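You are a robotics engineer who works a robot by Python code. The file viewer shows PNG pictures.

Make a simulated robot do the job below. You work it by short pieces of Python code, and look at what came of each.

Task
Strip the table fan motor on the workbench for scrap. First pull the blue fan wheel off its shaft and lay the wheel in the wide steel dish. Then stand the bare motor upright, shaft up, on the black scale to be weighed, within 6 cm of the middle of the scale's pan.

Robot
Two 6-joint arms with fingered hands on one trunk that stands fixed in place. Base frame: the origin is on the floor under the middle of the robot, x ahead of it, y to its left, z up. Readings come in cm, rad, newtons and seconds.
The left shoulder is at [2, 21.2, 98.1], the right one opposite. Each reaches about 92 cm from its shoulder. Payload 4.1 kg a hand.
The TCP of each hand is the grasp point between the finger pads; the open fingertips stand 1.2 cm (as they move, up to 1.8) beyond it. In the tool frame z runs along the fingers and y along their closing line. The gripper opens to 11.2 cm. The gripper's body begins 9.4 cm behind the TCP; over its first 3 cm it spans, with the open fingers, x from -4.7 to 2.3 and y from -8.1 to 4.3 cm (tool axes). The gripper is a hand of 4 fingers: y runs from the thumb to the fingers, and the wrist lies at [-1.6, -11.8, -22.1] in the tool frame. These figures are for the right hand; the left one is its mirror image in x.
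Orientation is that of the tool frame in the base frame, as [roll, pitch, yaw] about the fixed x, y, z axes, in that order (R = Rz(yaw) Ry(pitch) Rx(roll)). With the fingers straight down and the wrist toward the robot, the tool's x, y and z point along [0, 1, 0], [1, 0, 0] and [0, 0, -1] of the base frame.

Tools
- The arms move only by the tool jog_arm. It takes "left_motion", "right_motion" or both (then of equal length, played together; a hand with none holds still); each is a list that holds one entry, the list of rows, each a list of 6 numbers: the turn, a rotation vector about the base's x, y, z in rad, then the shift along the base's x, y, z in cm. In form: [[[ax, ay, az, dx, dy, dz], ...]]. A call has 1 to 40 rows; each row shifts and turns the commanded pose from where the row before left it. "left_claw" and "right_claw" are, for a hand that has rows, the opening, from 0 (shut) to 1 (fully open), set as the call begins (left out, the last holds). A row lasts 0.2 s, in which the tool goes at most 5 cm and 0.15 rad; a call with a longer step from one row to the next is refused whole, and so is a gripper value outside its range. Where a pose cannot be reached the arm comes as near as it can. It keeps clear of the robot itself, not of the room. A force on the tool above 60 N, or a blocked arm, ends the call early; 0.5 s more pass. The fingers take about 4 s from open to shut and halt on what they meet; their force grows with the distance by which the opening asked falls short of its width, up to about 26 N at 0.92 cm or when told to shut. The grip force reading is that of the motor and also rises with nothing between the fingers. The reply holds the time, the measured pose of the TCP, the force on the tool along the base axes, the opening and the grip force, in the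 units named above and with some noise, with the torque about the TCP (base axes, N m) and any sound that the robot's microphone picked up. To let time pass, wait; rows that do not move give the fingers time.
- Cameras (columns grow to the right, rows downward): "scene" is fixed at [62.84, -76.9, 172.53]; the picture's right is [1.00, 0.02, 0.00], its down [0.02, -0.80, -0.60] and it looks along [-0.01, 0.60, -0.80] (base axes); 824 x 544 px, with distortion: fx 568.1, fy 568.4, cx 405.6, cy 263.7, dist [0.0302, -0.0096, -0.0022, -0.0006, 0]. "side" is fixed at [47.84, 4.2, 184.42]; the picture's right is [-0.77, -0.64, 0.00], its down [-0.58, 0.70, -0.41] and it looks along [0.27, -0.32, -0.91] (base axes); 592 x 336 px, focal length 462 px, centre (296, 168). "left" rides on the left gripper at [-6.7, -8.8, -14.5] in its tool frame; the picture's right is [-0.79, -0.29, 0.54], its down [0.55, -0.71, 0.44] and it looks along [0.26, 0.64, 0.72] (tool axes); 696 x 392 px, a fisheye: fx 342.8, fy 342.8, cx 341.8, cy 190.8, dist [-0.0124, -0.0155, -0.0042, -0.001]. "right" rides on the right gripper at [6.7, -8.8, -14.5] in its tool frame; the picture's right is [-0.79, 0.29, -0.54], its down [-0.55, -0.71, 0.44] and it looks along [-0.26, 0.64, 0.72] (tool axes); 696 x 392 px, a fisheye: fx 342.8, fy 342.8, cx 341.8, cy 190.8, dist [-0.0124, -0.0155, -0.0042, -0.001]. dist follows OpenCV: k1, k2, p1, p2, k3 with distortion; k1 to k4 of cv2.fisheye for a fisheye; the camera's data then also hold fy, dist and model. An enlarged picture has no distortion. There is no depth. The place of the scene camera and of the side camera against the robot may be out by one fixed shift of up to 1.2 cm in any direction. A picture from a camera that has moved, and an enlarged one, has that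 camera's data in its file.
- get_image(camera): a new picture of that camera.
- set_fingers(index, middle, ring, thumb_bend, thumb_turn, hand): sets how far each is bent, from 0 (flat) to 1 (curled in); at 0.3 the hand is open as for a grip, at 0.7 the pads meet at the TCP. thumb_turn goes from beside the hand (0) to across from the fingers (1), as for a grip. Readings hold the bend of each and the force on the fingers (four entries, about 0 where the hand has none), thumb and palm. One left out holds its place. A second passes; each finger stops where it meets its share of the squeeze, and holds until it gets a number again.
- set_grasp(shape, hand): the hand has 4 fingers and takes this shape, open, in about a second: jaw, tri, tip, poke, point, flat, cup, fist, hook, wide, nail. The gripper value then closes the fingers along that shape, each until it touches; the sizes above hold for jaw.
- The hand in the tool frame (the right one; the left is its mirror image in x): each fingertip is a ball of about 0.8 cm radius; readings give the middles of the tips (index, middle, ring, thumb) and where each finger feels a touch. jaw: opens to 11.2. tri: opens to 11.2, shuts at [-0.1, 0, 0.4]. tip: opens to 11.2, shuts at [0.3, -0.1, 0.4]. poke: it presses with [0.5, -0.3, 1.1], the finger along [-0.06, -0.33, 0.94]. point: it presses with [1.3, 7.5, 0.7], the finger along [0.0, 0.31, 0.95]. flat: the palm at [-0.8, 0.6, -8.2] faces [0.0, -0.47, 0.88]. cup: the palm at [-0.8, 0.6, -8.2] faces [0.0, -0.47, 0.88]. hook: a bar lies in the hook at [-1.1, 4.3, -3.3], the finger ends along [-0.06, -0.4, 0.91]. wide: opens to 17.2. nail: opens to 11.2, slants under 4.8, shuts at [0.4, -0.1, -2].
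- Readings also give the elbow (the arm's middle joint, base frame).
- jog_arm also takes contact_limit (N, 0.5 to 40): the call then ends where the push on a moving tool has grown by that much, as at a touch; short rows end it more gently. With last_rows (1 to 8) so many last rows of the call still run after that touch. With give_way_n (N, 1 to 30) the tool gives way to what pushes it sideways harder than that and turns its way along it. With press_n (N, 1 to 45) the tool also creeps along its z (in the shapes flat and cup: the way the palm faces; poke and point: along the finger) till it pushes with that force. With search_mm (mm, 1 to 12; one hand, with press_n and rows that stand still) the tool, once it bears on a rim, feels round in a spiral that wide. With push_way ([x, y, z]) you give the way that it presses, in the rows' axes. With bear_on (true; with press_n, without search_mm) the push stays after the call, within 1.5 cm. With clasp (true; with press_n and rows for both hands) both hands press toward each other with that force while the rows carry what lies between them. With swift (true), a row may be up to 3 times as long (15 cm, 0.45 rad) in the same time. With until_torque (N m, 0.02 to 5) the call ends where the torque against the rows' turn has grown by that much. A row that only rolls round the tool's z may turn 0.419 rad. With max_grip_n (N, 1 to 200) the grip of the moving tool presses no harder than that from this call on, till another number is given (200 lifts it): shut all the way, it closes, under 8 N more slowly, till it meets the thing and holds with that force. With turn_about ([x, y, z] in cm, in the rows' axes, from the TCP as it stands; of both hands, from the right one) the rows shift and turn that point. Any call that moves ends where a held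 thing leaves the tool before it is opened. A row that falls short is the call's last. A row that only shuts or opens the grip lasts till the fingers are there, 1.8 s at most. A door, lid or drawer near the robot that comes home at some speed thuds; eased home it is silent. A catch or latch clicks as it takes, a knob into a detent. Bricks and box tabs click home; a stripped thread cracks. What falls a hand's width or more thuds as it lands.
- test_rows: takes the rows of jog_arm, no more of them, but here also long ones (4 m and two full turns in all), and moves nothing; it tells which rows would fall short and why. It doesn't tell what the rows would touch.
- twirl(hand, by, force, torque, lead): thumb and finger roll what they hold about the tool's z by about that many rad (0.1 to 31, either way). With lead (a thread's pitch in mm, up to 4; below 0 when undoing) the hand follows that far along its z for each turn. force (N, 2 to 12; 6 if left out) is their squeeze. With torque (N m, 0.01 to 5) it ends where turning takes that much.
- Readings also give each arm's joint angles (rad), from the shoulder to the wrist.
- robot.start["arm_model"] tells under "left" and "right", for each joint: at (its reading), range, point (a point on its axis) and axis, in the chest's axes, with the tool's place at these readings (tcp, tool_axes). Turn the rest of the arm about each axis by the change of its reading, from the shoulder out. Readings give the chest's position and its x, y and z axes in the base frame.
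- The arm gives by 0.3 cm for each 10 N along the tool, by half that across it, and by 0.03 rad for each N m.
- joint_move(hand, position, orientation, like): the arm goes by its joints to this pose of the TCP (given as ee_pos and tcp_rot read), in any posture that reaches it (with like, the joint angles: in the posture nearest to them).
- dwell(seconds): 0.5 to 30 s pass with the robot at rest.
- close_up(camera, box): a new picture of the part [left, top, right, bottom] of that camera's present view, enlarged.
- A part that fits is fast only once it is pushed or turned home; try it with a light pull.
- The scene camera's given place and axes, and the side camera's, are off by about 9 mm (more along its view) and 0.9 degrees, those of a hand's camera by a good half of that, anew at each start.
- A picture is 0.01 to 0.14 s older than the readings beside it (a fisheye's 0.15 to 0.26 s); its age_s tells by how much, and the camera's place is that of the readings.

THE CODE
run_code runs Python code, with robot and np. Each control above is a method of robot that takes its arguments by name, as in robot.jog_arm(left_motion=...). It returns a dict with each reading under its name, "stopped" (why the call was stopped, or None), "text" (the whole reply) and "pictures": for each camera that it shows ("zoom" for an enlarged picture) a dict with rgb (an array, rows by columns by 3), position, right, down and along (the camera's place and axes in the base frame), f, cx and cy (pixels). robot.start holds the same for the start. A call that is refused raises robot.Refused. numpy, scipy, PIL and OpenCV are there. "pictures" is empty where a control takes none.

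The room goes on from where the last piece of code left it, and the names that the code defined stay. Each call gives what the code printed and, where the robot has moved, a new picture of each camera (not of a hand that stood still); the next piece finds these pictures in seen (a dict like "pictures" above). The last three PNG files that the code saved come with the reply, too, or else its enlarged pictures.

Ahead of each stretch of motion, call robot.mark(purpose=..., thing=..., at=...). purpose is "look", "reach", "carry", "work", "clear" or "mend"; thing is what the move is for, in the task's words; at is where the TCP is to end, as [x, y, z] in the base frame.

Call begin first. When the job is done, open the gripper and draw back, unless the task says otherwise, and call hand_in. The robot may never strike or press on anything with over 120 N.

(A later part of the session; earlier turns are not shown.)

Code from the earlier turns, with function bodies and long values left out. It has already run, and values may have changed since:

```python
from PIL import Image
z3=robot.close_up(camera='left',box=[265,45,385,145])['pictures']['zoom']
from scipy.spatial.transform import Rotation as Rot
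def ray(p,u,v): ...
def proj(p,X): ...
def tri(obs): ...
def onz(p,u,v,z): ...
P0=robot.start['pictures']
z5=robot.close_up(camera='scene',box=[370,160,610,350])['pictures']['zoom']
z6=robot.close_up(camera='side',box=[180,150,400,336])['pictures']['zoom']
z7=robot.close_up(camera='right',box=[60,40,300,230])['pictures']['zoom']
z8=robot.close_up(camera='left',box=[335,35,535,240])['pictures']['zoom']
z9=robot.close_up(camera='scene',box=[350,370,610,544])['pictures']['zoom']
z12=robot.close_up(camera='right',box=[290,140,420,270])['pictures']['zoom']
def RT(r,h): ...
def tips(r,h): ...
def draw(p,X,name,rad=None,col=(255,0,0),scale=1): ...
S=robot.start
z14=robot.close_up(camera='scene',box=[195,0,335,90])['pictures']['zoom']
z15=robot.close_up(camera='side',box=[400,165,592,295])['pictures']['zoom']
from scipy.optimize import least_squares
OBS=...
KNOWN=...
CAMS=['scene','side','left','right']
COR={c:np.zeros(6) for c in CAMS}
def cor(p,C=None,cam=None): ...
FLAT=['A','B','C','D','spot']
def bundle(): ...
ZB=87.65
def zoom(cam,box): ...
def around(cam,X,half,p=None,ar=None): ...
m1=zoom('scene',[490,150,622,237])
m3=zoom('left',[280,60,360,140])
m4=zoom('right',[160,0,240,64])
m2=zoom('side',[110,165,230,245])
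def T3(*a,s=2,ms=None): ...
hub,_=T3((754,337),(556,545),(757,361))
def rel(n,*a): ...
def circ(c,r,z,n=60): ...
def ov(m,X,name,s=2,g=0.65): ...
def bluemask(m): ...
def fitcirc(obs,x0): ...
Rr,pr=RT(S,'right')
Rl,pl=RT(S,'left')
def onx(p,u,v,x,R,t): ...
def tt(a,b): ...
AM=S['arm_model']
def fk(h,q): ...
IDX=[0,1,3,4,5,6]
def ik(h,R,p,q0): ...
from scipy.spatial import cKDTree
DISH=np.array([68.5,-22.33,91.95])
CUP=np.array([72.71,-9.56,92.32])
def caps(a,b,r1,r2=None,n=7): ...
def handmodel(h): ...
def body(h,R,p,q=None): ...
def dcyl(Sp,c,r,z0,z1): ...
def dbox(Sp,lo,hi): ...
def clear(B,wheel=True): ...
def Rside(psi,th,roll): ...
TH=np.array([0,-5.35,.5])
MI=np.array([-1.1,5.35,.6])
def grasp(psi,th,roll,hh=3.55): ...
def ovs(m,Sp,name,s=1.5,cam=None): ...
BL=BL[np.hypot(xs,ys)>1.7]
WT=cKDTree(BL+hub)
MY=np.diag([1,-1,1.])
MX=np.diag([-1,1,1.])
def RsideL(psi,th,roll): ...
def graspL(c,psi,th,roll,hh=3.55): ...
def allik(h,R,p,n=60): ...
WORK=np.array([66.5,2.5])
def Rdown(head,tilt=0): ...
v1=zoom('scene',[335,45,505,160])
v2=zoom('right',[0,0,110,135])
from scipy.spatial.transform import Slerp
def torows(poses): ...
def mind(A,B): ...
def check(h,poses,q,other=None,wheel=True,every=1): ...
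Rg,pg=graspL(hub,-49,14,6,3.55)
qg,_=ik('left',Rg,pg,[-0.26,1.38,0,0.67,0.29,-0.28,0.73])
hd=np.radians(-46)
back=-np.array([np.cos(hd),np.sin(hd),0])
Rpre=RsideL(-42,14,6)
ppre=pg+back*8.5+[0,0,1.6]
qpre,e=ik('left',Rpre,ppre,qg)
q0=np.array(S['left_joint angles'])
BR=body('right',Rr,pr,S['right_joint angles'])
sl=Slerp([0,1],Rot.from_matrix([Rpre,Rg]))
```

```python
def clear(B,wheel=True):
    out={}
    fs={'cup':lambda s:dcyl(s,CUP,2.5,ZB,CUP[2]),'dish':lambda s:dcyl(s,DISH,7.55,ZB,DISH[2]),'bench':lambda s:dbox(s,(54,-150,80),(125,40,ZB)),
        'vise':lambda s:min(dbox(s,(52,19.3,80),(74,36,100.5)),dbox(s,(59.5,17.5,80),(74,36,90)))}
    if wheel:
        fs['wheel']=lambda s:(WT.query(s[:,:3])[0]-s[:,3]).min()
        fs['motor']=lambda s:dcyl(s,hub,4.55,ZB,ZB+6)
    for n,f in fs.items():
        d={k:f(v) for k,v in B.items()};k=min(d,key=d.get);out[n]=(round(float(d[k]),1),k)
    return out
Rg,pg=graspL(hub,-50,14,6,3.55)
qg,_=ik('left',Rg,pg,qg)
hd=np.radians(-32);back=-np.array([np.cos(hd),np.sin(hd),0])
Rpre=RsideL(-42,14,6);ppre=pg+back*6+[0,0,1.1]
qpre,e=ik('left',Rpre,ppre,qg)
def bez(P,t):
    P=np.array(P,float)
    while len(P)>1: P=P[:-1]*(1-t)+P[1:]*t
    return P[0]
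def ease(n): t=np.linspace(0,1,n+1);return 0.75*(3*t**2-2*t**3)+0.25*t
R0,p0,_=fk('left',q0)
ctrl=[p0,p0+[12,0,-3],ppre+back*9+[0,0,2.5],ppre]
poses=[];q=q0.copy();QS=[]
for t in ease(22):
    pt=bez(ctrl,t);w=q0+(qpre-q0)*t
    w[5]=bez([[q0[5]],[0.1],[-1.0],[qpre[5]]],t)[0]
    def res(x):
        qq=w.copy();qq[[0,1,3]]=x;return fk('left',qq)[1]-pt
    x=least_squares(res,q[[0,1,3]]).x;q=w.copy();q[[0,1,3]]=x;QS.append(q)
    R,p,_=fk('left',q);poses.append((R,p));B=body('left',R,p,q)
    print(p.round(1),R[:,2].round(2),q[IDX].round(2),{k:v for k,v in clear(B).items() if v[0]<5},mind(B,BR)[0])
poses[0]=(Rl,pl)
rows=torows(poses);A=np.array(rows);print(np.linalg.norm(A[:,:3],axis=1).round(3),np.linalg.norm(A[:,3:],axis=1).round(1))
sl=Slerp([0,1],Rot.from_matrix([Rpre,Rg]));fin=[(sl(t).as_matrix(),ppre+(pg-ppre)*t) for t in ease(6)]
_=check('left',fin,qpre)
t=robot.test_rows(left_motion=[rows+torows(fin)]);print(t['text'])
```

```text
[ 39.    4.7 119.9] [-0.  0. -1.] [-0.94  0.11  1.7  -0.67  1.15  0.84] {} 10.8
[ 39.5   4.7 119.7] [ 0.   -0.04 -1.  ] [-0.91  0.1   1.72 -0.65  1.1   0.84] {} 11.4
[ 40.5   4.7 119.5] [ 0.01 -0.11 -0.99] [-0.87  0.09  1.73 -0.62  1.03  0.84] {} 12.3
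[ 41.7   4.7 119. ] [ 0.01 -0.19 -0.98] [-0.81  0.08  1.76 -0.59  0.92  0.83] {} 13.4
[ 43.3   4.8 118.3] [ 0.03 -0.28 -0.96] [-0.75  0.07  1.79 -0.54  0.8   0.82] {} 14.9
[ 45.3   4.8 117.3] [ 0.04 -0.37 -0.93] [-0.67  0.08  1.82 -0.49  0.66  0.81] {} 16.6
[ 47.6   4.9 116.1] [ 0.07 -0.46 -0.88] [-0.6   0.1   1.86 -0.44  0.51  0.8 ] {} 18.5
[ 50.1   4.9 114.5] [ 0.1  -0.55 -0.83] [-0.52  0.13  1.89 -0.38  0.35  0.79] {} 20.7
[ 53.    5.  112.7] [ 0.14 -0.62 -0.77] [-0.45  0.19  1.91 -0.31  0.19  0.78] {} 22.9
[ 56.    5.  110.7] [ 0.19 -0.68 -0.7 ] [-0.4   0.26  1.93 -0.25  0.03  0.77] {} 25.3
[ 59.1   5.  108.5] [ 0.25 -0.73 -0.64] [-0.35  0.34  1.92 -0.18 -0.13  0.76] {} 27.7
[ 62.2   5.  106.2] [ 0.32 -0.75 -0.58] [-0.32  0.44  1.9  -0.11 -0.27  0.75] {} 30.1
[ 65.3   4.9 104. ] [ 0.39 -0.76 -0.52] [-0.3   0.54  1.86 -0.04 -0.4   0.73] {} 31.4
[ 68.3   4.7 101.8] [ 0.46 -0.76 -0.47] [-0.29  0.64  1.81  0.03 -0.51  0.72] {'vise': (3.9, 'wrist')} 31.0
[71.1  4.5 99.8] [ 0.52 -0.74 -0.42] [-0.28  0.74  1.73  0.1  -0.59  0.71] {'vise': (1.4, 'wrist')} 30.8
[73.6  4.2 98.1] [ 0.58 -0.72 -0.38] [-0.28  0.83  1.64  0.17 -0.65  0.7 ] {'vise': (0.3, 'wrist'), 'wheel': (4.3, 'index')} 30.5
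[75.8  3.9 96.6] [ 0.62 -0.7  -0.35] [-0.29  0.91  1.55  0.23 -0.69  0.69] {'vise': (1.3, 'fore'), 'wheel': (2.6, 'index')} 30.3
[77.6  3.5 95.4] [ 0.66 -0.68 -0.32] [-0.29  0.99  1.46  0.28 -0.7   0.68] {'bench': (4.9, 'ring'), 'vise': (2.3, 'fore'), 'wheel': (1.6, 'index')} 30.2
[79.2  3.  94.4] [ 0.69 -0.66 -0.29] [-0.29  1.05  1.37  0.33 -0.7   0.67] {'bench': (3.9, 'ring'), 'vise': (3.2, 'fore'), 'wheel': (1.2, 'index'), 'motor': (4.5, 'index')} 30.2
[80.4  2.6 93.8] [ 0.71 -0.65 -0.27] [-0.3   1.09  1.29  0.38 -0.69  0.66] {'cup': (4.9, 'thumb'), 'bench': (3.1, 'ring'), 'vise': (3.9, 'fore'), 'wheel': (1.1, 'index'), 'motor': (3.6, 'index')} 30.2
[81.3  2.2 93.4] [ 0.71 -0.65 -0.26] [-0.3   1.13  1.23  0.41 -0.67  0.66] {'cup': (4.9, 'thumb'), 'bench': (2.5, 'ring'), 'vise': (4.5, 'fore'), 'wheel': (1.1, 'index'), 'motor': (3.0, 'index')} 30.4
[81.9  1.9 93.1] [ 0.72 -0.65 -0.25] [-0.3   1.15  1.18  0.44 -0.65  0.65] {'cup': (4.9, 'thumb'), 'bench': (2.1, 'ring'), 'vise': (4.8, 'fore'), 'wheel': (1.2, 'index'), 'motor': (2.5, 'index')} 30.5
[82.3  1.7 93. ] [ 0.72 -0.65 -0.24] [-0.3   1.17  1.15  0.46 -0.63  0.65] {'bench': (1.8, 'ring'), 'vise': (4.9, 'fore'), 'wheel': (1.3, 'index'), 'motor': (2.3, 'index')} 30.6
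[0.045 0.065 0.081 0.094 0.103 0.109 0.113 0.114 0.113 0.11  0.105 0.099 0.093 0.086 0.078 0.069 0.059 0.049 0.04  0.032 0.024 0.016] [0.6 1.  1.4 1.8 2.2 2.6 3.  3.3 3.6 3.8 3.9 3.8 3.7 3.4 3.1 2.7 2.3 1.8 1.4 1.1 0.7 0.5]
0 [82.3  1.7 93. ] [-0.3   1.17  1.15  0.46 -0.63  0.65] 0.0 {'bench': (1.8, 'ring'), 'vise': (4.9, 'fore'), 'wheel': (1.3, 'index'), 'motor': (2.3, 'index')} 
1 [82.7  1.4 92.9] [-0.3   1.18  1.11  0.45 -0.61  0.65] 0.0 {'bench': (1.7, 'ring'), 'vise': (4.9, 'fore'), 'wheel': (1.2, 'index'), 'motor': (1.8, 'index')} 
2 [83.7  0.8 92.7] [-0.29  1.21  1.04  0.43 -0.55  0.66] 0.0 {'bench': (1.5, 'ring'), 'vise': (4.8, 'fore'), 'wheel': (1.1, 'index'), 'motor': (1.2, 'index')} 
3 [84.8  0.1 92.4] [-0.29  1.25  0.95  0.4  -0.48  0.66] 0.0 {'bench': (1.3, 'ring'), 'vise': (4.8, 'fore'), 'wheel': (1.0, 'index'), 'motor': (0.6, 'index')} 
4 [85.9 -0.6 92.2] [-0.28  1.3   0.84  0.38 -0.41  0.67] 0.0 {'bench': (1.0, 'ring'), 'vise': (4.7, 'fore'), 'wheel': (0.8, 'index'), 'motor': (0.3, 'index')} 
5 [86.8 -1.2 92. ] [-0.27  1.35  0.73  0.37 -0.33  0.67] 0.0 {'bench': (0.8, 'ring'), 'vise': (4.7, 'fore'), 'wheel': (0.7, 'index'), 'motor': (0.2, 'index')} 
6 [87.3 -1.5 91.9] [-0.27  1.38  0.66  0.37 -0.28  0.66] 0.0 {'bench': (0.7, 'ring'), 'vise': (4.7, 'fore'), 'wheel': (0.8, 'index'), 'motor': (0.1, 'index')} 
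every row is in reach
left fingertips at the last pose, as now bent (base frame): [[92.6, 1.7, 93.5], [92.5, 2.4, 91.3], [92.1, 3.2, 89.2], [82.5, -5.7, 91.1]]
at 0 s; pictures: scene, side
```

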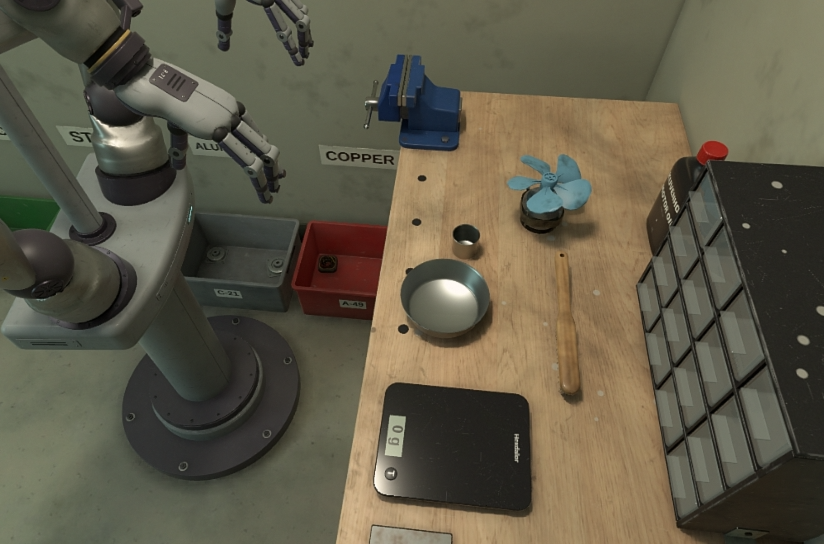

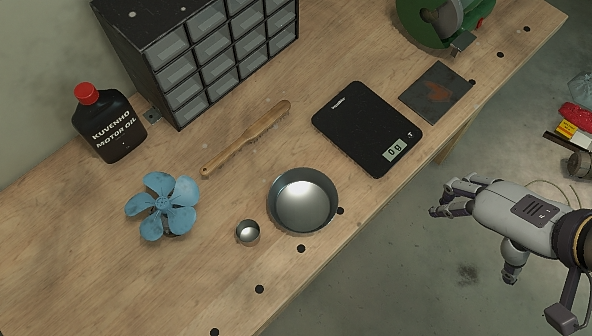

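```python
hd=np.radians(-28);back=-np.array([np.cos(hd),np.sin(hd),0])
Rpre=RsideL(-35,14,6);ppre=pg+back*6.5+[0,0,1.2]
qpre,e=ik('left',Rpre,ppre,qg);print(qpre,e)
ctrl=[p0,p0+[12,-2,-3],ppre+[-10,1.0,2.6],ppre]
poses=[];q=q0.copy();QS=[]
for t in ease(22):
    pt=bez(ctrl,t);w=q0+(qpre-q0)*t
    w[5]=bez([[q0[5]],[0.1],[-1.1],[qpre[5]]],t)[0]
    w[4]=bez([[q0[4]],[0.0],[.55],[qpre[4]]],t)[0]
    def res(x):
        qq=w.copy();qq[[0,1,3]]=x;return fk('left',qq)[1]-pt
    x=least_squares(res,q[[0,1,3]]).x;q=w.copy();q[[0,1,3]]=x;QS.append(q)
    R,p,_=fk('left',q);poses.append((R,p));B=body('left',R,p,q)
    print(p.round(1),R[:,2].round(2),q[IDX].round(2),{k:v for k,v in clear(B).items() if v[0]<7},mind(B,BR)[0])
poses[0]=(Rl,pl)
rows=torows(poses);A=np.array(rows);print(np.linalg.norm(A[:,:3],axis=1).max(),np.linalg.norm(A[:,3:],axis=1).max())
sl=Slerp([0,1],Rot.from_matrix([Rpre,Rg]));fin=[(sl(t).as_matrix(),ppre+(pg-ppre)*t) for t in ease(6)]
_=check('left',fin,qpre)
t=robot.test_rows(left_motion=[rows+torows(fin)]);print(t['text'])
```

```text
[-0.347  1.175  0.     1.126  0.669 -0.726  0.505] 3.144522622609214e-14
[ 39.    4.7 119.9] [-0.  0. -1.] [-0.94  0.11  1.7  -0.67  1.15  0.84] {} 10.8
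[ 39.5   4.6 119.7] [-0.01 -0.05 -1.  ] [-0.91  0.1   1.71 -0.64  1.1   0.84] {} 11.4
[ 40.4   4.5 119.5] [-0.01 -0.14 -0.99] [-0.86  0.09  1.72 -0.59  1.02  0.83] {} 12.3
[ 41.7   4.3 119. ] [-0.02 -0.24 -0.97] [-0.8   0.08  1.73 -0.53  0.92  0.82] {} 13.6
[ 43.2   4.1 118.3] [-0.02 -0.35 -0.94] [-0.73  0.08  1.76 -0.45  0.8   0.81] {} 15.2
[ 45.1   3.9 117.3] [-0.   -0.46 -0.89] [-0.65  0.09  1.79 -0.37  0.66  0.79] {} 17.0
[ 47.3   3.7 116.1] [ 0.02 -0.57 -0.82] [-0.58  0.11  1.83 -0.28  0.5   0.77] {} 19.0
[ 49.7   3.5 114.5] [ 0.06 -0.66 -0.75] [-0.51  0.14  1.87 -0.18  0.33  0.76] {} 21.1
[ 52.3   3.3 112.7] [ 0.12 -0.73 -0.67] [-0.46  0.19  1.91 -0.08  0.16  0.74] {} 23.0
[ 55.1   3.1 110.7] [ 0.19 -0.78 -0.59] [-0.42  0.26  1.93  0.02 -0.01  0.72] {} 24.8
[ 58.1   2.9 108.6] [ 0.28 -0.8  -0.53] [-0.4   0.35  1.94  0.11 -0.17  0.7 ] {} 26.6
[ 61.    2.8 106.3] [ 0.36 -0.8  -0.48] [-0.39  0.44  1.92  0.21 -0.32  0.67] {} 28.4
[ 64.    2.6 104.1] [ 0.45 -0.78 -0.43] [-0.38  0.54  1.88  0.29 -0.46  0.65] {'vise': (6.5, 'palm')} 28.9
[ 66.8   2.5 101.9] [ 0.53 -0.75 -0.4 ] [-0.38  0.64  1.82  0.37 -0.57  0.63] {'vise': (5.7, 'palm')} 28.0
[ 69.5   2.3 100. ] [ 0.61 -0.7  -0.37] [-0.38  0.74  1.74  0.44 -0.66  0.61] {'vise': (5.7, 'palm')} 27.4
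[72.   2.2 98.2] [ 0.67 -0.66 -0.34] [-0.38  0.84  1.65  0.5  -0.73  0.59] {'vise': (5.7, 'wrist'), 'wheel': (5.5, 'index')} 27.2
[74.3  2.1 96.7] [ 0.71 -0.62 -0.32] [-0.38  0.92  1.55  0.54 -0.77  0.57] {'cup': (5.1, 'thumb'), 'bench': (5.8, 'ring'), 'vise': (6.5, 'wrist'), 'wheel': (3.6, 'index')} 27.2
[76.2  2.  95.5] [ 0.75 -0.59 -0.3 ] [-0.37  1.    1.45  0.58 -0.79  0.56] {'cup': (3.8, 'thumb'), 'bench': (4.6, 'ring'), 'wheel': (2.5, 'index'), 'motor': (6.0, 'middle')} 27.4
[77.9  1.8 94.6] [ 0.77 -0.57 -0.28] [-0.37  1.06  1.35  0.61 -0.79  0.54] {'cup': (3.3, 'thumb'), 'bench': (3.7, 'ring'), 'vise': (6.8, 'palm'), 'wheel': (2.0, 'index'), 'motor': (4.9, 'index')} 27.8
[79.3  1.7 93.9] [ 0.79 -0.56 -0.26] [-0.36  1.1   1.27  0.64 -0.78  0.53] {'cup': (3.4, 'thumb'), 'bench': (2.9, 'ring'), 'vise': (6.6, 'palm'), 'wheel': (1.9, 'index'), 'motor': (4.0, 'index')} 28.2
[80.3  1.7 93.5] [ 0.79 -0.55 -0.25] [-0.36  1.14  1.21  0.65 -0.76  0.52] {'cup': (3.8, 'thumb'), 'bench': (2.4, 'ring'), 'vise': (6.6, 'palm'), 'wheel': (1.8, 'index'), 'motor': (3.4, 'index')} 28.6
[81.1  1.6 93.2] [ 0.8  -0.55 -0.25] [-0.35  1.16  1.16  0.66 -0.74  0.51] {'cup': (4.2, 'thumb'), 'bench': (2.1, 'ring'), 'vise': (6.5, 'palm'), 'wheel': (1.6, 'index'), 'motor': (3.1, 'index')} 29.0
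[81.6  1.5 93.1] [ 0.79 -0.56 -0.24] [-0.35  1.18  1.13  0.67 -0.73  0.51] {'cup': (4.5, 'thumb'), 'bench': (1.9, 'ring'), 'vise': (6.6, 'palm'), 'wheel': (1.6, 'index'), 'motor': (2.9, 'index')} 29.2
0.13640999483022057 3.7229211014188337
0 [81.6  1.5 93.1] [-0.35  1.18  1.13  0.67 -0.73  0.51] 0.0 {'cup': (4.5, 'thumb'), 'bench': (1.9, 'ring'), 'wheel': (1.6, 'index'), 'motor': (2.9, 'index')} 
1 [82.2  1.2 92.9] [-0.34  1.19  1.1   0.64 -0.69  0.51] 0.0 {'cup': (4.6, 'thumb'), 'bench': (1.8, 'ring'), 'wheel': (1.4, 'index'), 'motor': (2.3, 'index')} 
2 [83.2  0.7 92.7] [-0.32  1.21  1.04  0.6  -0.62  0.53] 0.0 {'bench': (1.6, 'ring'), 'wheel': (1.3, 'index'), 'motor': (1.4, 'index')} 
3 [84.5  0.  92.5] [-0.31  1.25  0.95  0.53 -0.53  0.56] 0.0 {'bench': (1.3, 'ring'), 'wheel': (1.1, 'index'), 'motor': (0.7, 'index')} 
4 [85.7 -0.7 92.2] [-0.29  1.3   0.84  0.47 -0.43  0.59] 0.0 {'bench': (1.1, 'ring'), 'wheel': (0.8, 'index'), 'motor': (0.3, 'index')} 
5 [86.8 -1.2 92. ] [-0.28  1.35  0.73  0.41 -0.34  0.63] 0.0 {'bench': (0.8, 'ring'), 'vise': (4.9, 'fore'), 'wheel': (0.8, 'index'), 'motor': (0.1, 'index')} 
6 [87.3 -1.5 91.9] [-0.27  1.38  0.66  0.37 -0.28  0.66] 0.0 {'bench': (0.7, 'ring'), 'vise': (4.7, 'fore'), 'wheel': (0.8, 'index'), 'motor': (0.1, 'index')} 
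every row is in reach
left fingertips at the last pose, as now bent (base frame): [[92.6, 1.7, 93.5], [92.5, 2.4, 91.3], [92.1, 3.2, 89.2], [82.5, -5.7, 91.1]]
at 0 s; pictures: scene, side
```

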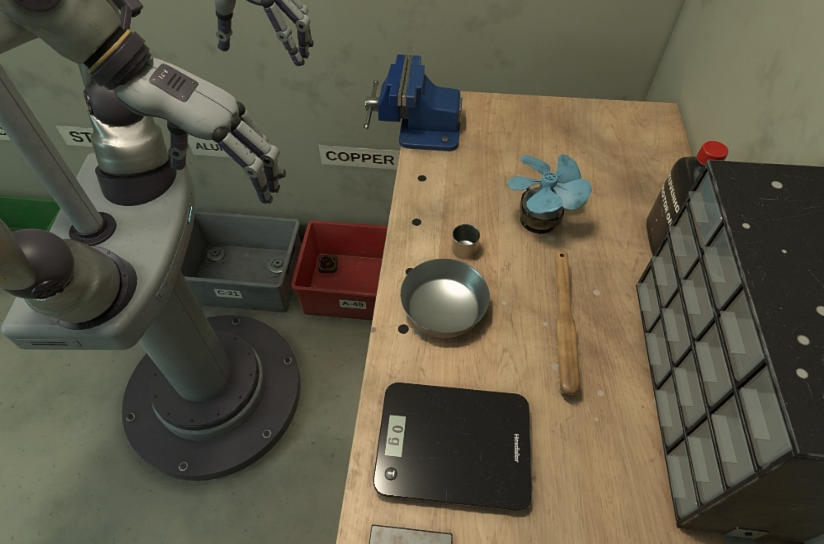

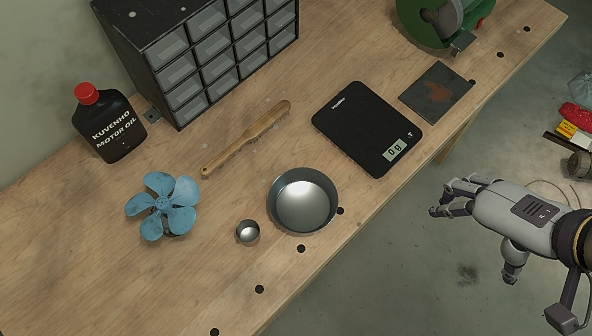

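```python
robot.mark(purpose='reach',thing='fan motor',at=[float(x) for x in pg])
r=robot.jog_arm(left_motion=[rows],left_claw=1.0)
print(r['text'])
CMD={'left':(Rpre,ppre),'right':(Rr,pr)}
R,p=RT(r,'left');print(p-ppre,Rot.from_matrix(R@Rpre.T).as_rotvec())
```

```text
t: 4.9
left_ee_pos: [81.68, 1.63, 93.06]
left_tcp_rot: [2.743, 1.304, 2.12]
left_force: [0.2, 0.1, 0.3]
left_torque: [0.0, 0.05, -0.02]
left_grip_width: 11.17
left_finger_force: 0.0
left_shape: jaw
left_bend: [0.3, 0.3, 0.3, 0.3, 0.97]
left_finger forces: [0.1, 0.1, 0.1, 0.0, 0.1, 0.0]
left_fingertips: [[-1.15, 6.31, 0.41], [1.13, 6.42, 0.44], [3.43, 6.34, -0.11], [0.01, -6.42, 0.19]]
left_joint angles: [-0.347, 1.178, 0.0, 1.117, 0.677, -0.724, 0.496]
left_elbow: [35.62, 13.36, 112.73]
right_ee_pos: [39.6, -24.22, 122.08]
right_tcp_rot: [-3.14, 0.0, 1.365]
right_force: [0.2, -0.7, -0.6]
right_torque: [0.01, 0.0, 0.01]
right_grip_width: 11.18
right_finger_force: 0.0
right_shape: jaw
right_bend: [0.3, 0.3, 0.3, 0.3, 0.97]
right_finger forces: [0.0, 0.0, 0.0, 0.0, 0.1, 0.0]
right_fingertips: [[1.24, 6.26, 0.36], [-1.09, 6.4, 0.47], [-3.31, 6.49, 0.06], [-0.02, -6.42, 0.18]]
right_joint angles: [-0.648, -0.089, 0.0, 1.703, -0.763, 1.302, 0.862]
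right_elbow: [2.25, -33.84, 133.46]
left joints allow a turn about the tool's z of: [2.269, -1.222]
chest position: [-0.08, 0.02, 97.98]
chest axes: [[1.0, 0.0, 0.0], [0.0, 1.0, 0.0], [0.0, 0.0, 1.0]]
[ 0.077  0.089 -0.004] [0.001 0.    0.001]
at 5 s; pictures: scene, left, side
```

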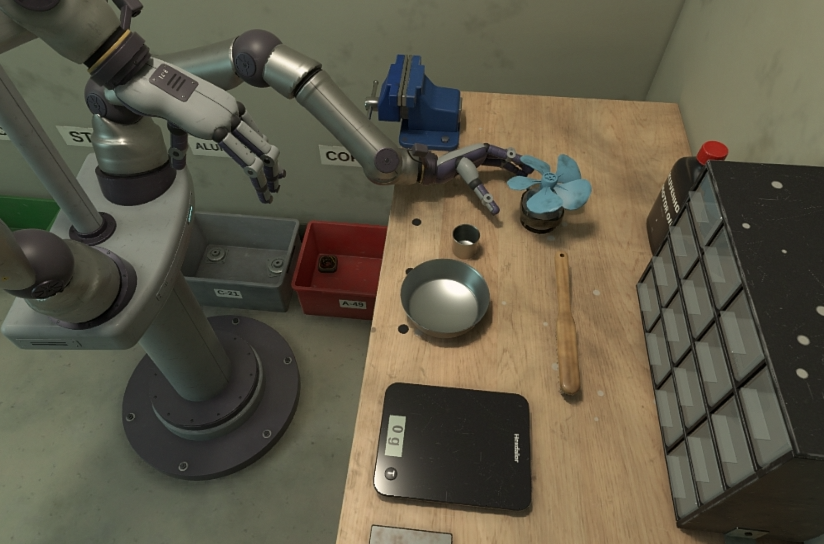

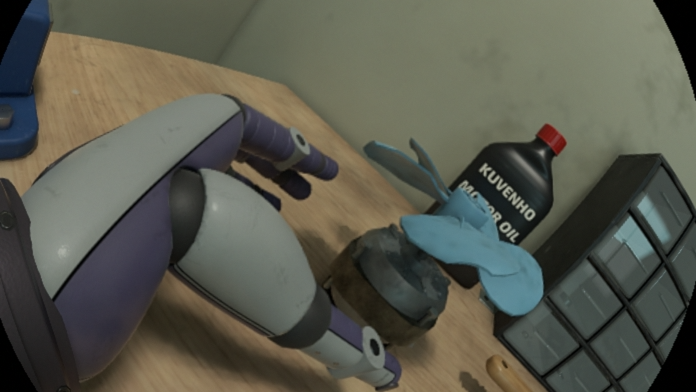

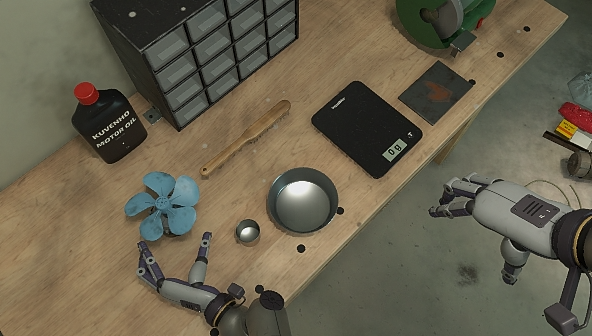

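```python
n1=zoom('left',[310,135,550,375]);n2=zoom('scene',[455,135,600,240]);n3=zoom('side',[105,195,255,290])
bolts=np.array([[hub[0]+4.14*np.cos(a),hub[1]+4.14*np.sin(a),ZB+5.53] for a in np.radians([39.3,129.3,219.3,309.3])])
X=np.vstack([circ(hub,1.25,hub[2],24),circ(hub,3.55,ZB),circ(hub,3.85,ZB+4.4),bolts])
ov(n1,X,'a.png',s=2)
draw(cor(n2),tips(r,'left'),'b.png',0.8,scale=1.5);draw(cor(n3),tips(r,'left'),'c.png',0.8,scale=2)
print(proj(cor(n1),bolts)*2)
```

```text
[[357.164 432.836]
 [223.477 501.278]
 [534.747 832.868]
 [610.859 690.001]]
at 5 s; pictures: a.png, b.png, c.png
```

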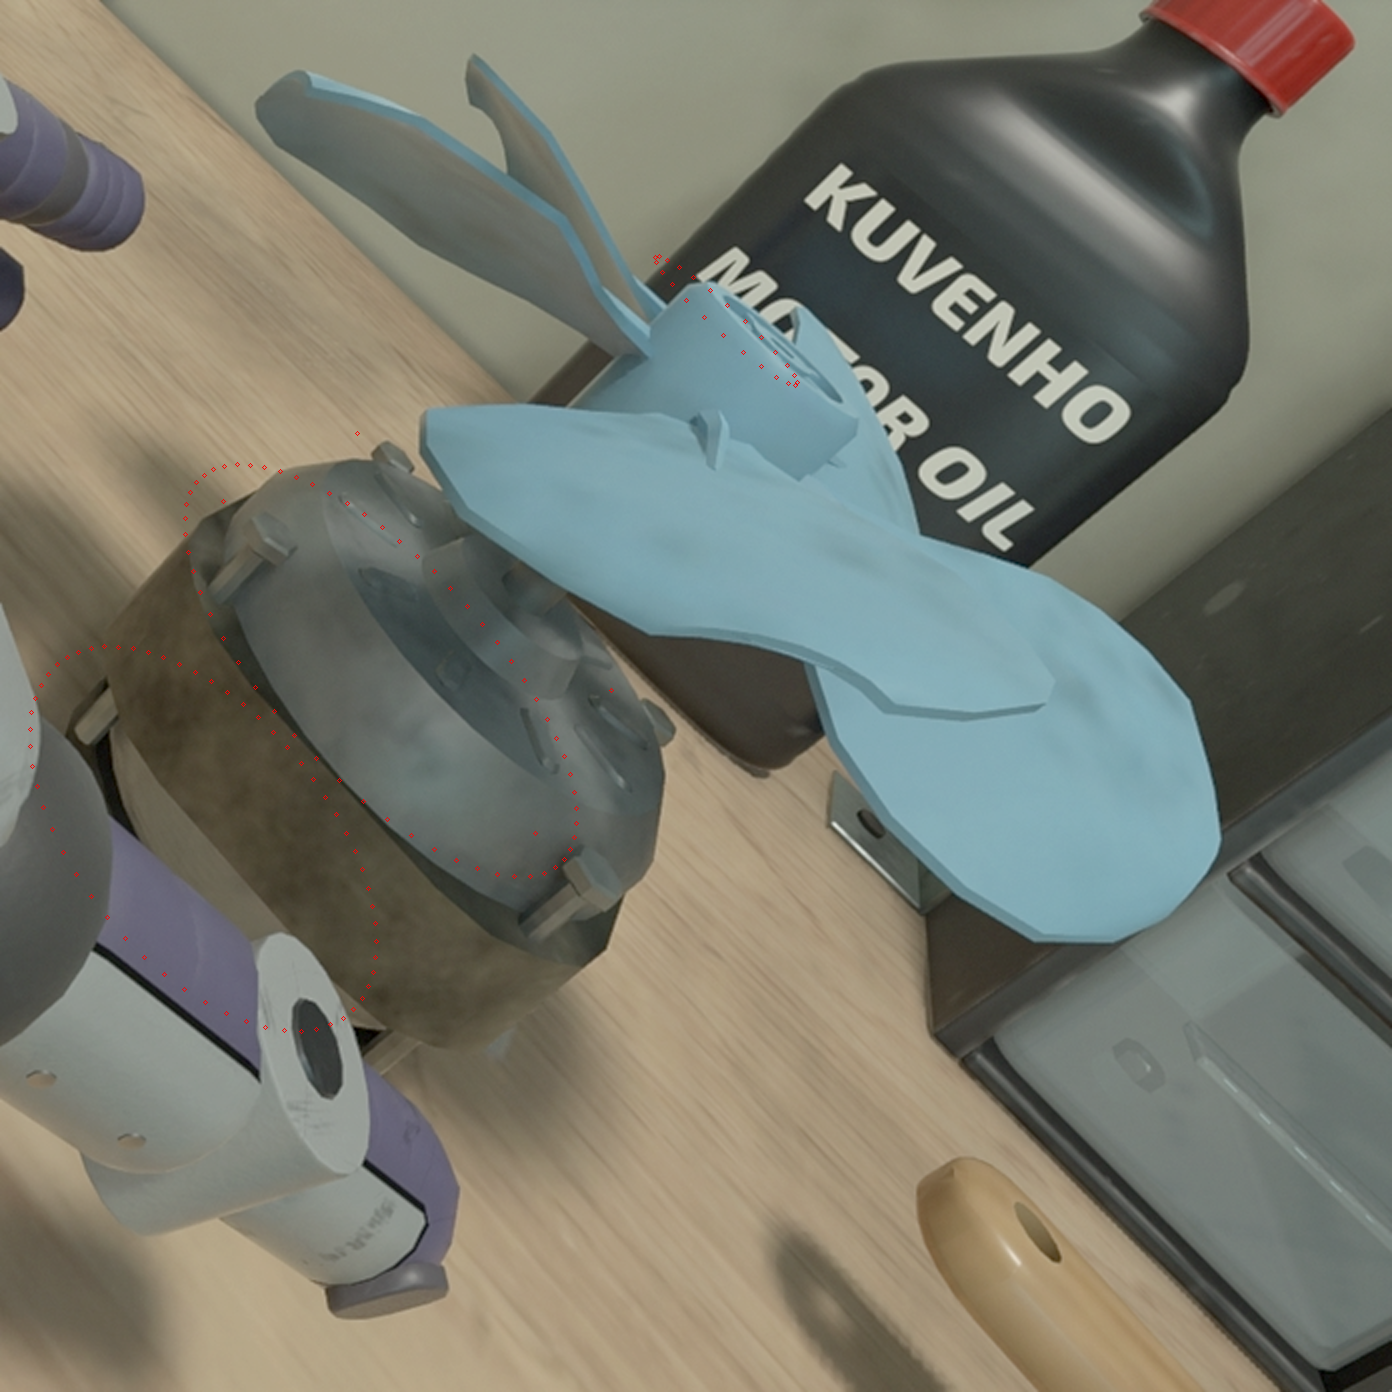

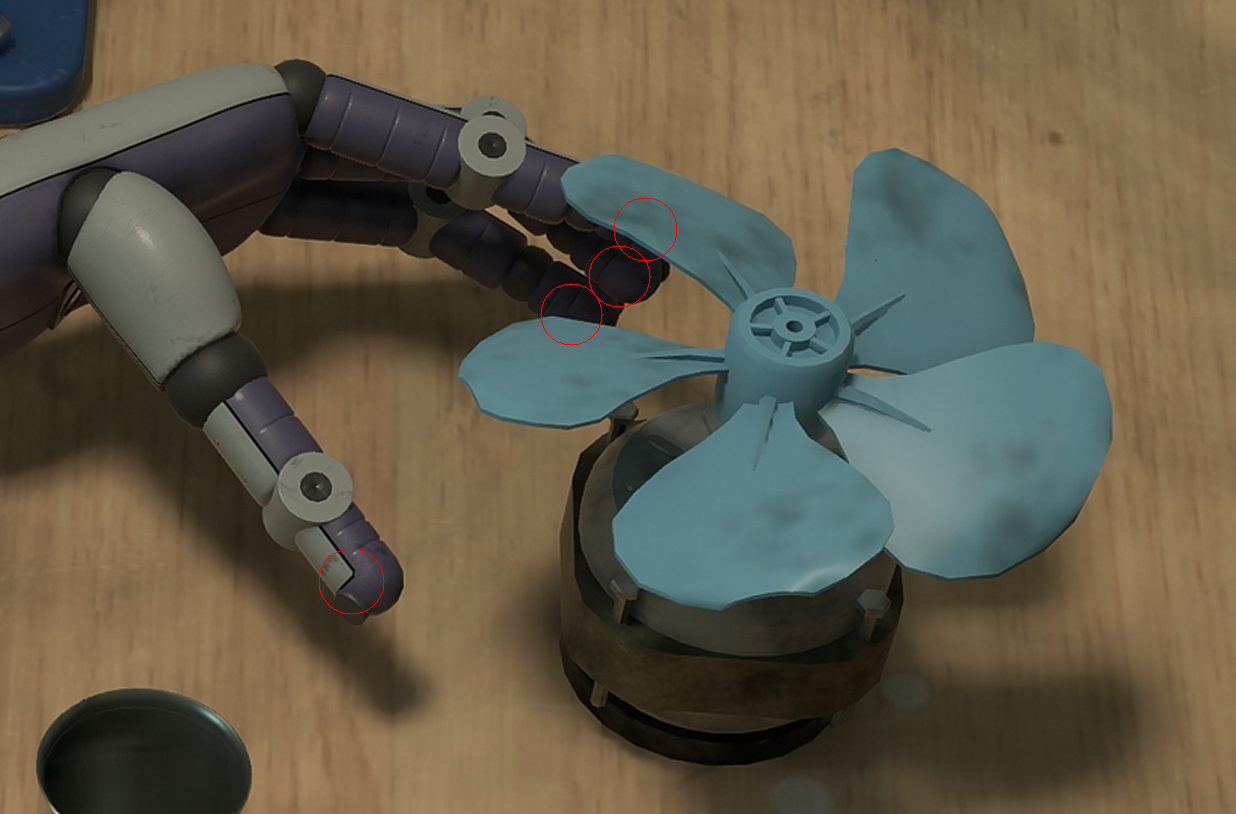

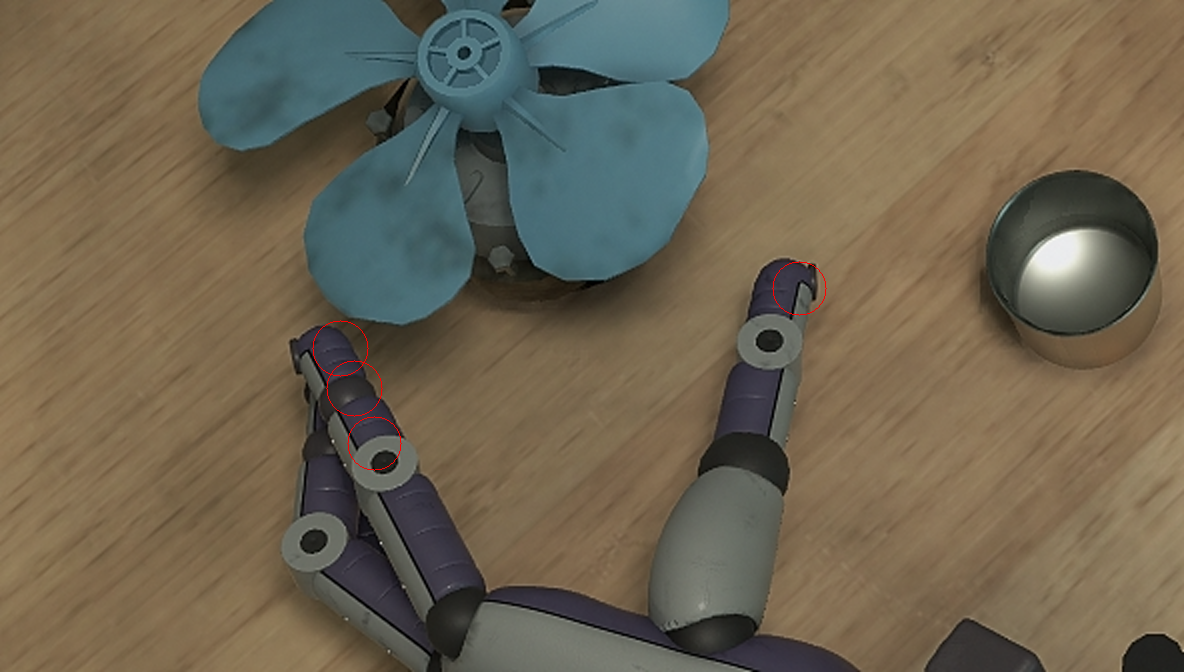

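```python
def o(p,u,v,s=2): return (p,(u-.5*(s-1))/s,(v-.5*(s-1))/s)
OBS['hub']+=[o(n1,781,347)]
OBS['B1']=[o(m1,480,755),o(m3,1072,793),o(m4,771,939),o(n1,598,876)]
OBS['B2']=[o(m1,477,472),o(m3,740,1092),o(m4,362,672),o(m2,568,557),o(n1,272,535)]
OBS['B3']=[o(m1,880,777),o(n1,660,720)]
OBS['B4']=[o(m3,595,880),o(m2,422,396),o(n1,397,455)]
OBS['brush']+=[o(n1,1038,1232)]
OBS['brk']=[(z3,433,89),o(n1,871,823),(z7,640,181)]
t2=tips(r,'left')
KNOWN+=[(*o(n2,369,577,1.5),t2[3]),(*o(n2,631,272,1.5),t2[1]),(*o(n3,783,287),t2[3]),(*o(n3,327,351),t2[0])]
LM=bundle()
print(np.mean([LM['B%d'%i] for i in (1,2,3,4)],0))
print(proj(cor(n1),[LM[k] for k in('hub','B4','B2','B1','B3')])*2)
print(proj(cor(n2),t2)*1.5,proj(cor(n3),t2)*2)
```

```text
cost 33.46444243646599 279
scene [-0.003 -0.001  0.011 -0.011 -0.362  1.51 ]
side [-0.005 -0.001 -0.002  0.134  0.502  0.057]
left [ 0.007  0.01   0.01  -0.091  0.334  0.042]
right [-0.005  0.011 -0.009  0.482 -0.085  0.179]
hub [87.175 -2.216 99.506] [0.086 0.059 0.088]
A [64.614  8.89  88.161] [0.07  0.076 0.095]
B [63.506 -2.99  88.152] [0.066 0.067 0.095]
C [ 62.354 -14.927  88.153] [0.079 0.072 0.097]
D [ 61.221 -26.861  88.147] [0.077 0.075 0.095]
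brush [ 89.042 -14.055  92.123] [0.093 0.064 0.1  ]
dNL [ 59.417 -42.787  89.94 ] [0.093 0.095 0.122]
dFL [ 61.849 -42.989  89.944] [0.095 0.095 0.122]
dFR [ 61.31  -48.943  89.94 ] [0.104 0.106 0.124]
dNR [ 58.904 -48.734  89.939] [0.102 0.107 0.124]
T [ 59.884 -51.313  90.201] [0.107 0.111 0.152]
spot [ 56.162 -27.084  88.15 ] [0.074 0.077 0.096]
B1 [83.942 -4.854 93.614] [0.093 0.069 0.099]
B2 [84.555  0.912 93.6  ] [0.087 0.06  0.097]
B3 [89.689 -5.415 93.706] [0.104 0.091 0.11 ]
B4 [90.247  0.373 93.671] [0.131 0.064 0.133]
brk [110.385 -16.492  88.459] [0.365 0.116 0.179]
[87.108 -2.246 93.648]
[[777.081 340.833]
 [391.708 451.437]
 [264.949 529.643]
 [593.195 875.314]
 [659.608 716.138]]
[[658.005 225.528]
 [631.593 273.411]
 [583.73  311.857]
 [364.1   580.493]] [[319.645 354.936]
 [333.2   395.111]
 [354.221 450.248]
 [782.667 292.838]]
at 5 s; pictures: none, as the robot has not moved
```

```python
k1=zoom('left',[245,115,345,215]);k2=zoom('left',[330,312,410,392])
Image.fromarray(np.hstack([k1['rgb'],k2['rgb']])).point(lambda x:255*(x/255)**0.65).save('a.png')
print(proj(cor(k1),t2),proj(cor(k2),t2)+[696,0],k1['f'],k2['f'])
```

```text
[[ 550.14   376.778]
 [ 370.328  504.055]
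 [ 162.312  615.496]
 [ 932.649 1852.618]] [[ 708.281 -973.149]
 [ 532.576 -848.78 ]
 [ 329.312 -739.884]
 [1082.052  468.978]] 2280.8 2228.7
at 5 s; pictures: a.png
```

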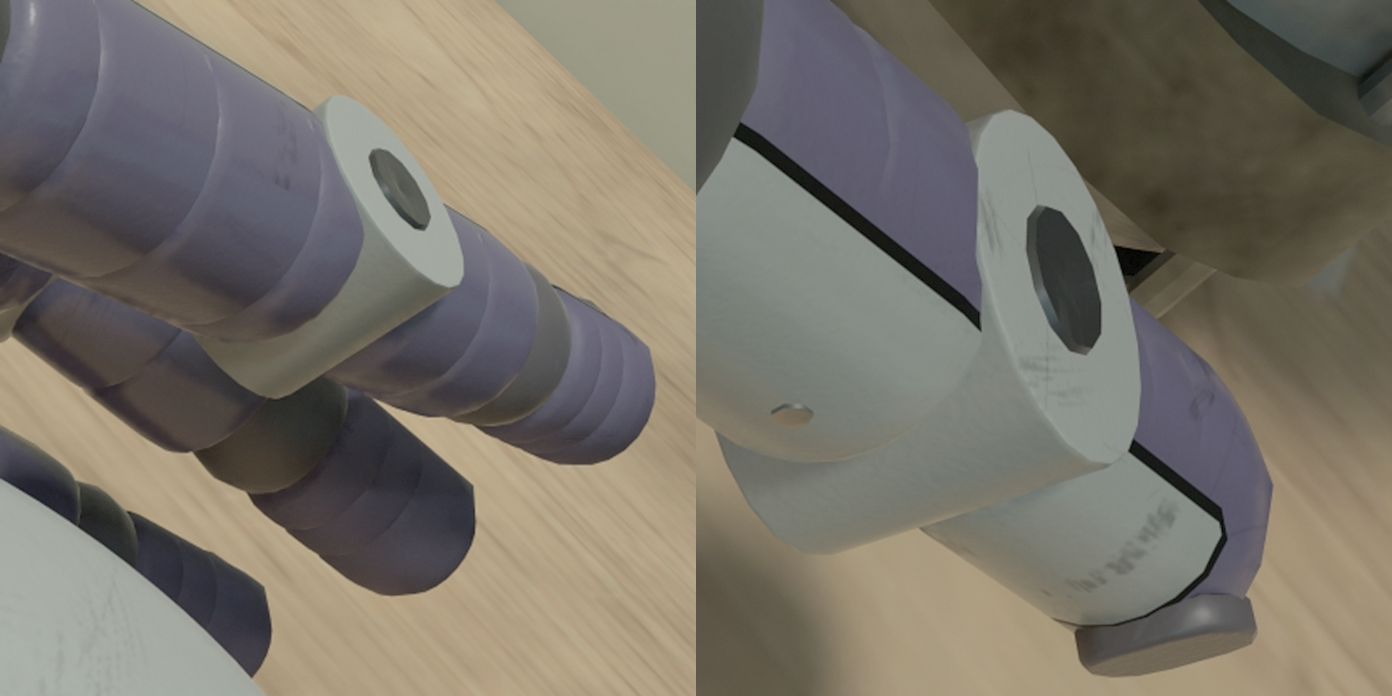

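```python
KNOWN=[k for k in KNOWN if k[0] is not P0['left']]+[(k1,571,379,t2[0]),(k1,392,512,t2[1]),(k2,439,492,t2[3])]
PL1=RT(r,'left');PL0=(Rl,pl);PR0=(Rr@MX,pr)
TOOL={'pip':[((k1,402,187),PL1),(o(n2,493,144,1.5),PL1),(o(n3,384,462),PL1),((z14,509,222),PL0),(o(z15,438,257),PR0),((z12,406,30),PR0)],
'ip':[((k2,374,277),PL1),(o(n2,316,486,1.5),PL1),(o(n3,770,341),PL1),((z14,154,223),PL0),(o(z15,747,574),PR0),(o(P0['right'],582,709),PR0)]}
def bundle(show=('hub','A','D','dFL','B1','B2','B3','B4','pip','ip')):
    names=list(OBS)+list(TOOL)
    x0=np.concatenate([np.zeros(24)]+[tri(OBS[n])[0] for n in OBS]+[np.zeros(3) for n in TOOL])
    def res(x):
        C={c:x[6*i:6*i+6] for i,c in enumerate(CAMS)};X={n:x[24+3*i:27+3*i] for i,n in enumerate(names)}
        r=[]
        for c in CAMS:
            s=1 if c in('scene','side') else 0.55
            r+=list(C[c][:3]/(0.009*s))+list(C[c][3:]/(np.array([.6,.6,.9])*s))
        for n in OBS:
            for p,u,v in OBS[n]:
                o,d=ray(cor(p,C),u,v);r+=list(np.cross(X[n]-o,d)/(0.05 if p['cam'] in('scene','side') else 0.08))
        for n in TOOL:
            for (p,u,v),(R,t) in TOOL[n]:
                o,d=ray(cor(p,C),u,v);r+=list(np.cross(R@X[n]+t-o,d)/0.08)
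        for p,u,v,Y in KNOWN:
            o,d=ray(cor(p,C),u,v);r+=list(np.cross(Y-o,d)/0.16)
        zs=np.array([X[n][2] for n in FLAT]);r+=list((zs-zs.mean())/0.03)
        zs=np.array([X[n][2] for n in ('dNL','dFL','dFR','dNR')]);r+=list((zs-zs.mean())/0.03)
        return np.array(r)
    s=least_squares(res,x0);x=s.x
    sd=np.sqrt(np.diag(np.linalg.inv(s.jac.T@s.jac)))
    print('cost',s.cost,len(s.fun),np.abs(s.fun).max())
    for i,c in enumerate(CAMS): COR[c]=x[6*i:6*i+6];print(c,COR[c])
    out={}
    for i,n in enumerate(names):
        out[n]=x[24+3*i:27+3*i]
        if n in show: print(n,out[n],sd[24+3*i:27+3*i])
    return out
LM=bundle();print(np.mean([LM['B%d'%i] for i in (1,2,3,4)],0))
```

```text
cost 34.159846003962464 315 2.4560573236984964
scene [-0.003  0.001  0.01  -0.207 -0.352  1.61 ]
side [-0.006  0.    -0.003 -0.058  0.468  0.027]
left [ 0.003  0.012  0.012 -0.33   0.124  0.01 ]
right [-0.006  0.009 -0.01   0.488 -0.154  0.137]
hub [87.201 -2.112 99.458] [0.076 0.052 0.076]
A [64.641  8.988 88.1  ] [0.069 0.066 0.085]
D [ 61.243 -26.804  88.084] [0.076 0.066 0.085]
dFL [ 61.862 -42.936  89.903] [0.091 0.082 0.107]
B1 [83.982 -4.735 93.532] [0.083 0.059 0.085]
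B2 [84.589  1.027 93.531] [0.078 0.052 0.084]
B3 [89.735 -5.278 93.615] [0.09  0.077 0.093]
B4 [90.282  0.481 93.597] [0.11  0.056 0.11 ]
pip [-2.079  4.723 -3.956] [0.066 0.059 0.07 ]
ip [-1.131 -5.775 -2.048] [0.07  0.053 0.078]
[87.147 -2.126 93.569]
at 5 s; pictures: none, as the robot has not moved
```

```python
hub=np.array([87.17,-2.12,99.46]);ZB=88.07;BL=BL*0.985;WT=cKDTree(BL+hub)
dish=fitcirc([(z5,157,380),(z5,412,392),(z5,285,281),(z5,280,494),(z6,255.5,90),(z6,384,90),(z6,320,31),(z6,320,149),(z8,260,235),(z8,530,145),(z8,455,89),(z8,340,297),(z7,515,415),(z7,678,445),(z7,585,356)],[69,-23,92,7.5]);print('dish rim',dish)
cup=fitcirc([(z5,305.5,210),(z5,384,213),(z5,345,182),(z5,345,242),(z8,144,328),(z8,217,302),(z8,195,282),(z8,167,349),(z7,447,314),(z7,510,325),(z7,472,296),(z7,485,342)],[72,-11,92,2.5]);print('cup',cup)
DISH=dish[0][:3];CUP=cup[0][:3];SCALE=np.mean([onz(cor(z9),u,v,89.9) for u,v in [(119,36),(567,76),(574,441),(75,389)]],0);print(SCALE)
def line(a,b,n,e=True):
    sl=Slerp([0,1],Rot.from_matrix([a[0],b[0]]));return [(sl(min(1,t)).as_matrix(),a[1]+(b[1]-a[1])*t) for t in (ease(n) if e else np.linspace(0,1,n+1))]
def show(r,h):
    print('t',r['t'],'stopped',r['stopped'])
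    print('\n'.join(l for l in r['text'].split('\n') if not l.startswith(('chest','t:')) and (h=='both' or not l.startswith('right' if h=='left' else 'left'))))
Rg,pg=graspL(hub,-50.5,14,6,3.5)
pg=pg+0.15*np.array([np.cos(np.radians(-50)),np.sin(np.radians(-50)),0])
fin=line(RT(r,'left'),(Rg,pg),8)
robot.mark(purpose='reach',thing='fan motor',at=[float(x) for x in pg])
r=robot.jog_arm(left_motion=[torows(fin)],contact_limit=6);show(r,'left');print(pg,tips(r,'left')-[hub[0],hub[1],ZB])
```

```text
dish rim (array([ 68.22 , -22.444,  92.249,   7.44 ]), np.float64(0.15610902828602313))
cup (array([72.385, -9.78 , 92.68 ,  2.446]), np.float64(0.12288910801107766))
[ 68.949 -46.634  89.9  ]
t 8.1 stopped None
left_ee_pos: [86.89, -2.09, 92.22]
left_tcp_rot: [2.744, 1.309, 1.848]
left_force: [0.8, 0.0, -0.3]
left_torque: [0.03, 0.05, 0.01]
left_grip_width: 11.17
left_finger_force: 0.0
left_shape: jaw
left_bend: [0.3, 0.3, 0.3, 0.3, 0.97]
left_finger forces: [0.0, 0.0, 0.0, 0.1, 0.0, 0.0]
left_fingertips: [[-1.15, 6.31, 0.41], [1.13, 6.42, 0.44], [3.43, 6.34, -0.11], [0.01, -6.42, 0.19]]
left_joint angles: [-0.279, 1.363, 0.0, 0.698, 0.342, -0.305, 0.688]
left_elbow: [37.61, 12.95, 105.38]
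left joints allow a turn about the tool's z of: [0.698, 0.0]
[86.967 -1.962 92.234] [[ 5.004  3.298  5.795]
 [ 4.947  3.91   3.597]
 [ 4.383  4.847  1.498]
 [-5.2   -4.039  3.452]]
at 8 s; pictures: scene, left, side
```

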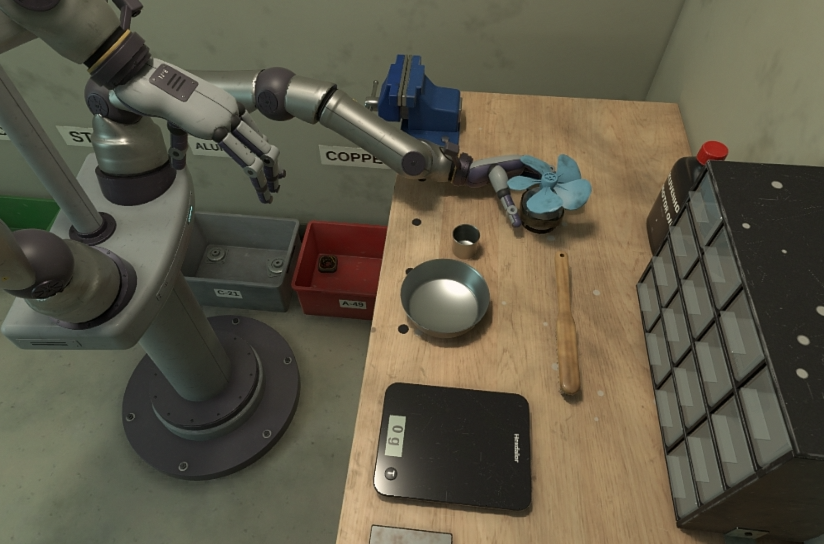

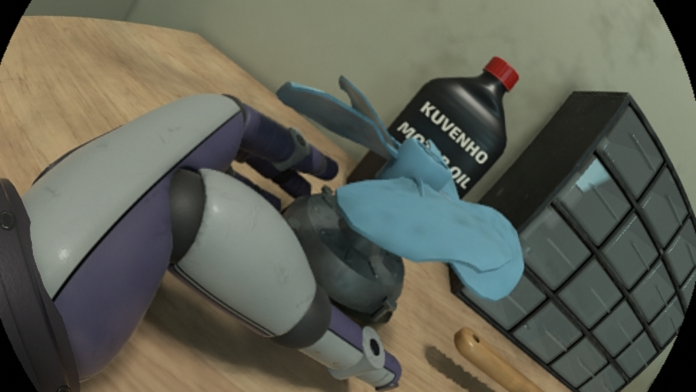

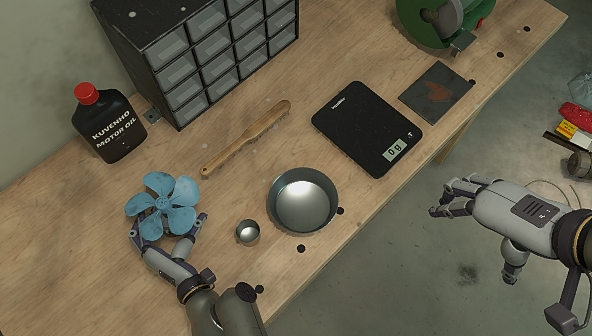

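```python
def upd(h,rows):
    R,p=CMD[h]
    for x in rows: R=Rot.from_rotvec(x[:3]).as_matrix()@R;p=p+np.array(x[3:])
    CMD[h]=(R,p)
upd('left',torows(fin))
Z6=[0.]*6
r=robot.jog_arm(left_motion=[[Z6]],left_claw=0.0);show(r,'left');print(tips(r,'left')-[hub[0],hub[1],ZB])
g1=zoom('scene',[470,145,602,240]);g2=zoom('left',[235,140,475,392])
Image.fromarray(g1['rgb']).point(lambda x:255*(x/255)**0.6).save('a.png');Image.fromarray(g2['rgb']).point(lambda x:255*(x/255)**0.6).save('b.png')
```

```text
t 9.9 stopped None
left_ee_pos: [86.92, -2.23, 92.34]
left_tcp_rot: [2.72, 1.307, 1.824]
left_force: [-0.9, -0.6, 2.9]
left_mean force: [-0.03, -0.15, 0.65]
left_torque: [0.07, -0.09, -0.13]
left_grip_width: 8.57
left_finger_force: 25.8
left_shape: jaw
left_bend: [0.39, 0.39, 0.43, 0.41, 0.99]
left_finger forces: [13.7, 8.5, 0.0, 0.0, 22.7, 0.0]
left_fingertips: [[-1.09, 5.04, 0.51], [1.07, 5.16, 0.36], [3.36, 4.58, 0.01], [-0.01, -4.86, 0.41]]
left_touch: [[-0.8, 4.69, -0.11], [1.14, 4.52, 0.43], -, [0.11, -4.28, 0.42]]
left_joint angles: [-0.279, 1.363, 0.0, 0.702, 0.335, -0.309, 0.693]
left_elbow: [37.39, 13.22, 105.49]
left joints allow a turn about the tool's z of: [0.698, 0.0]
[[ 4.089  2.312  5.739]
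 [ 3.95   3.043  3.702]
 [ 3.129  3.529  1.513]
 [-3.809 -3.39   3.664]]
at 10 s; pictures: scene, left, side, a.png, b.png
```

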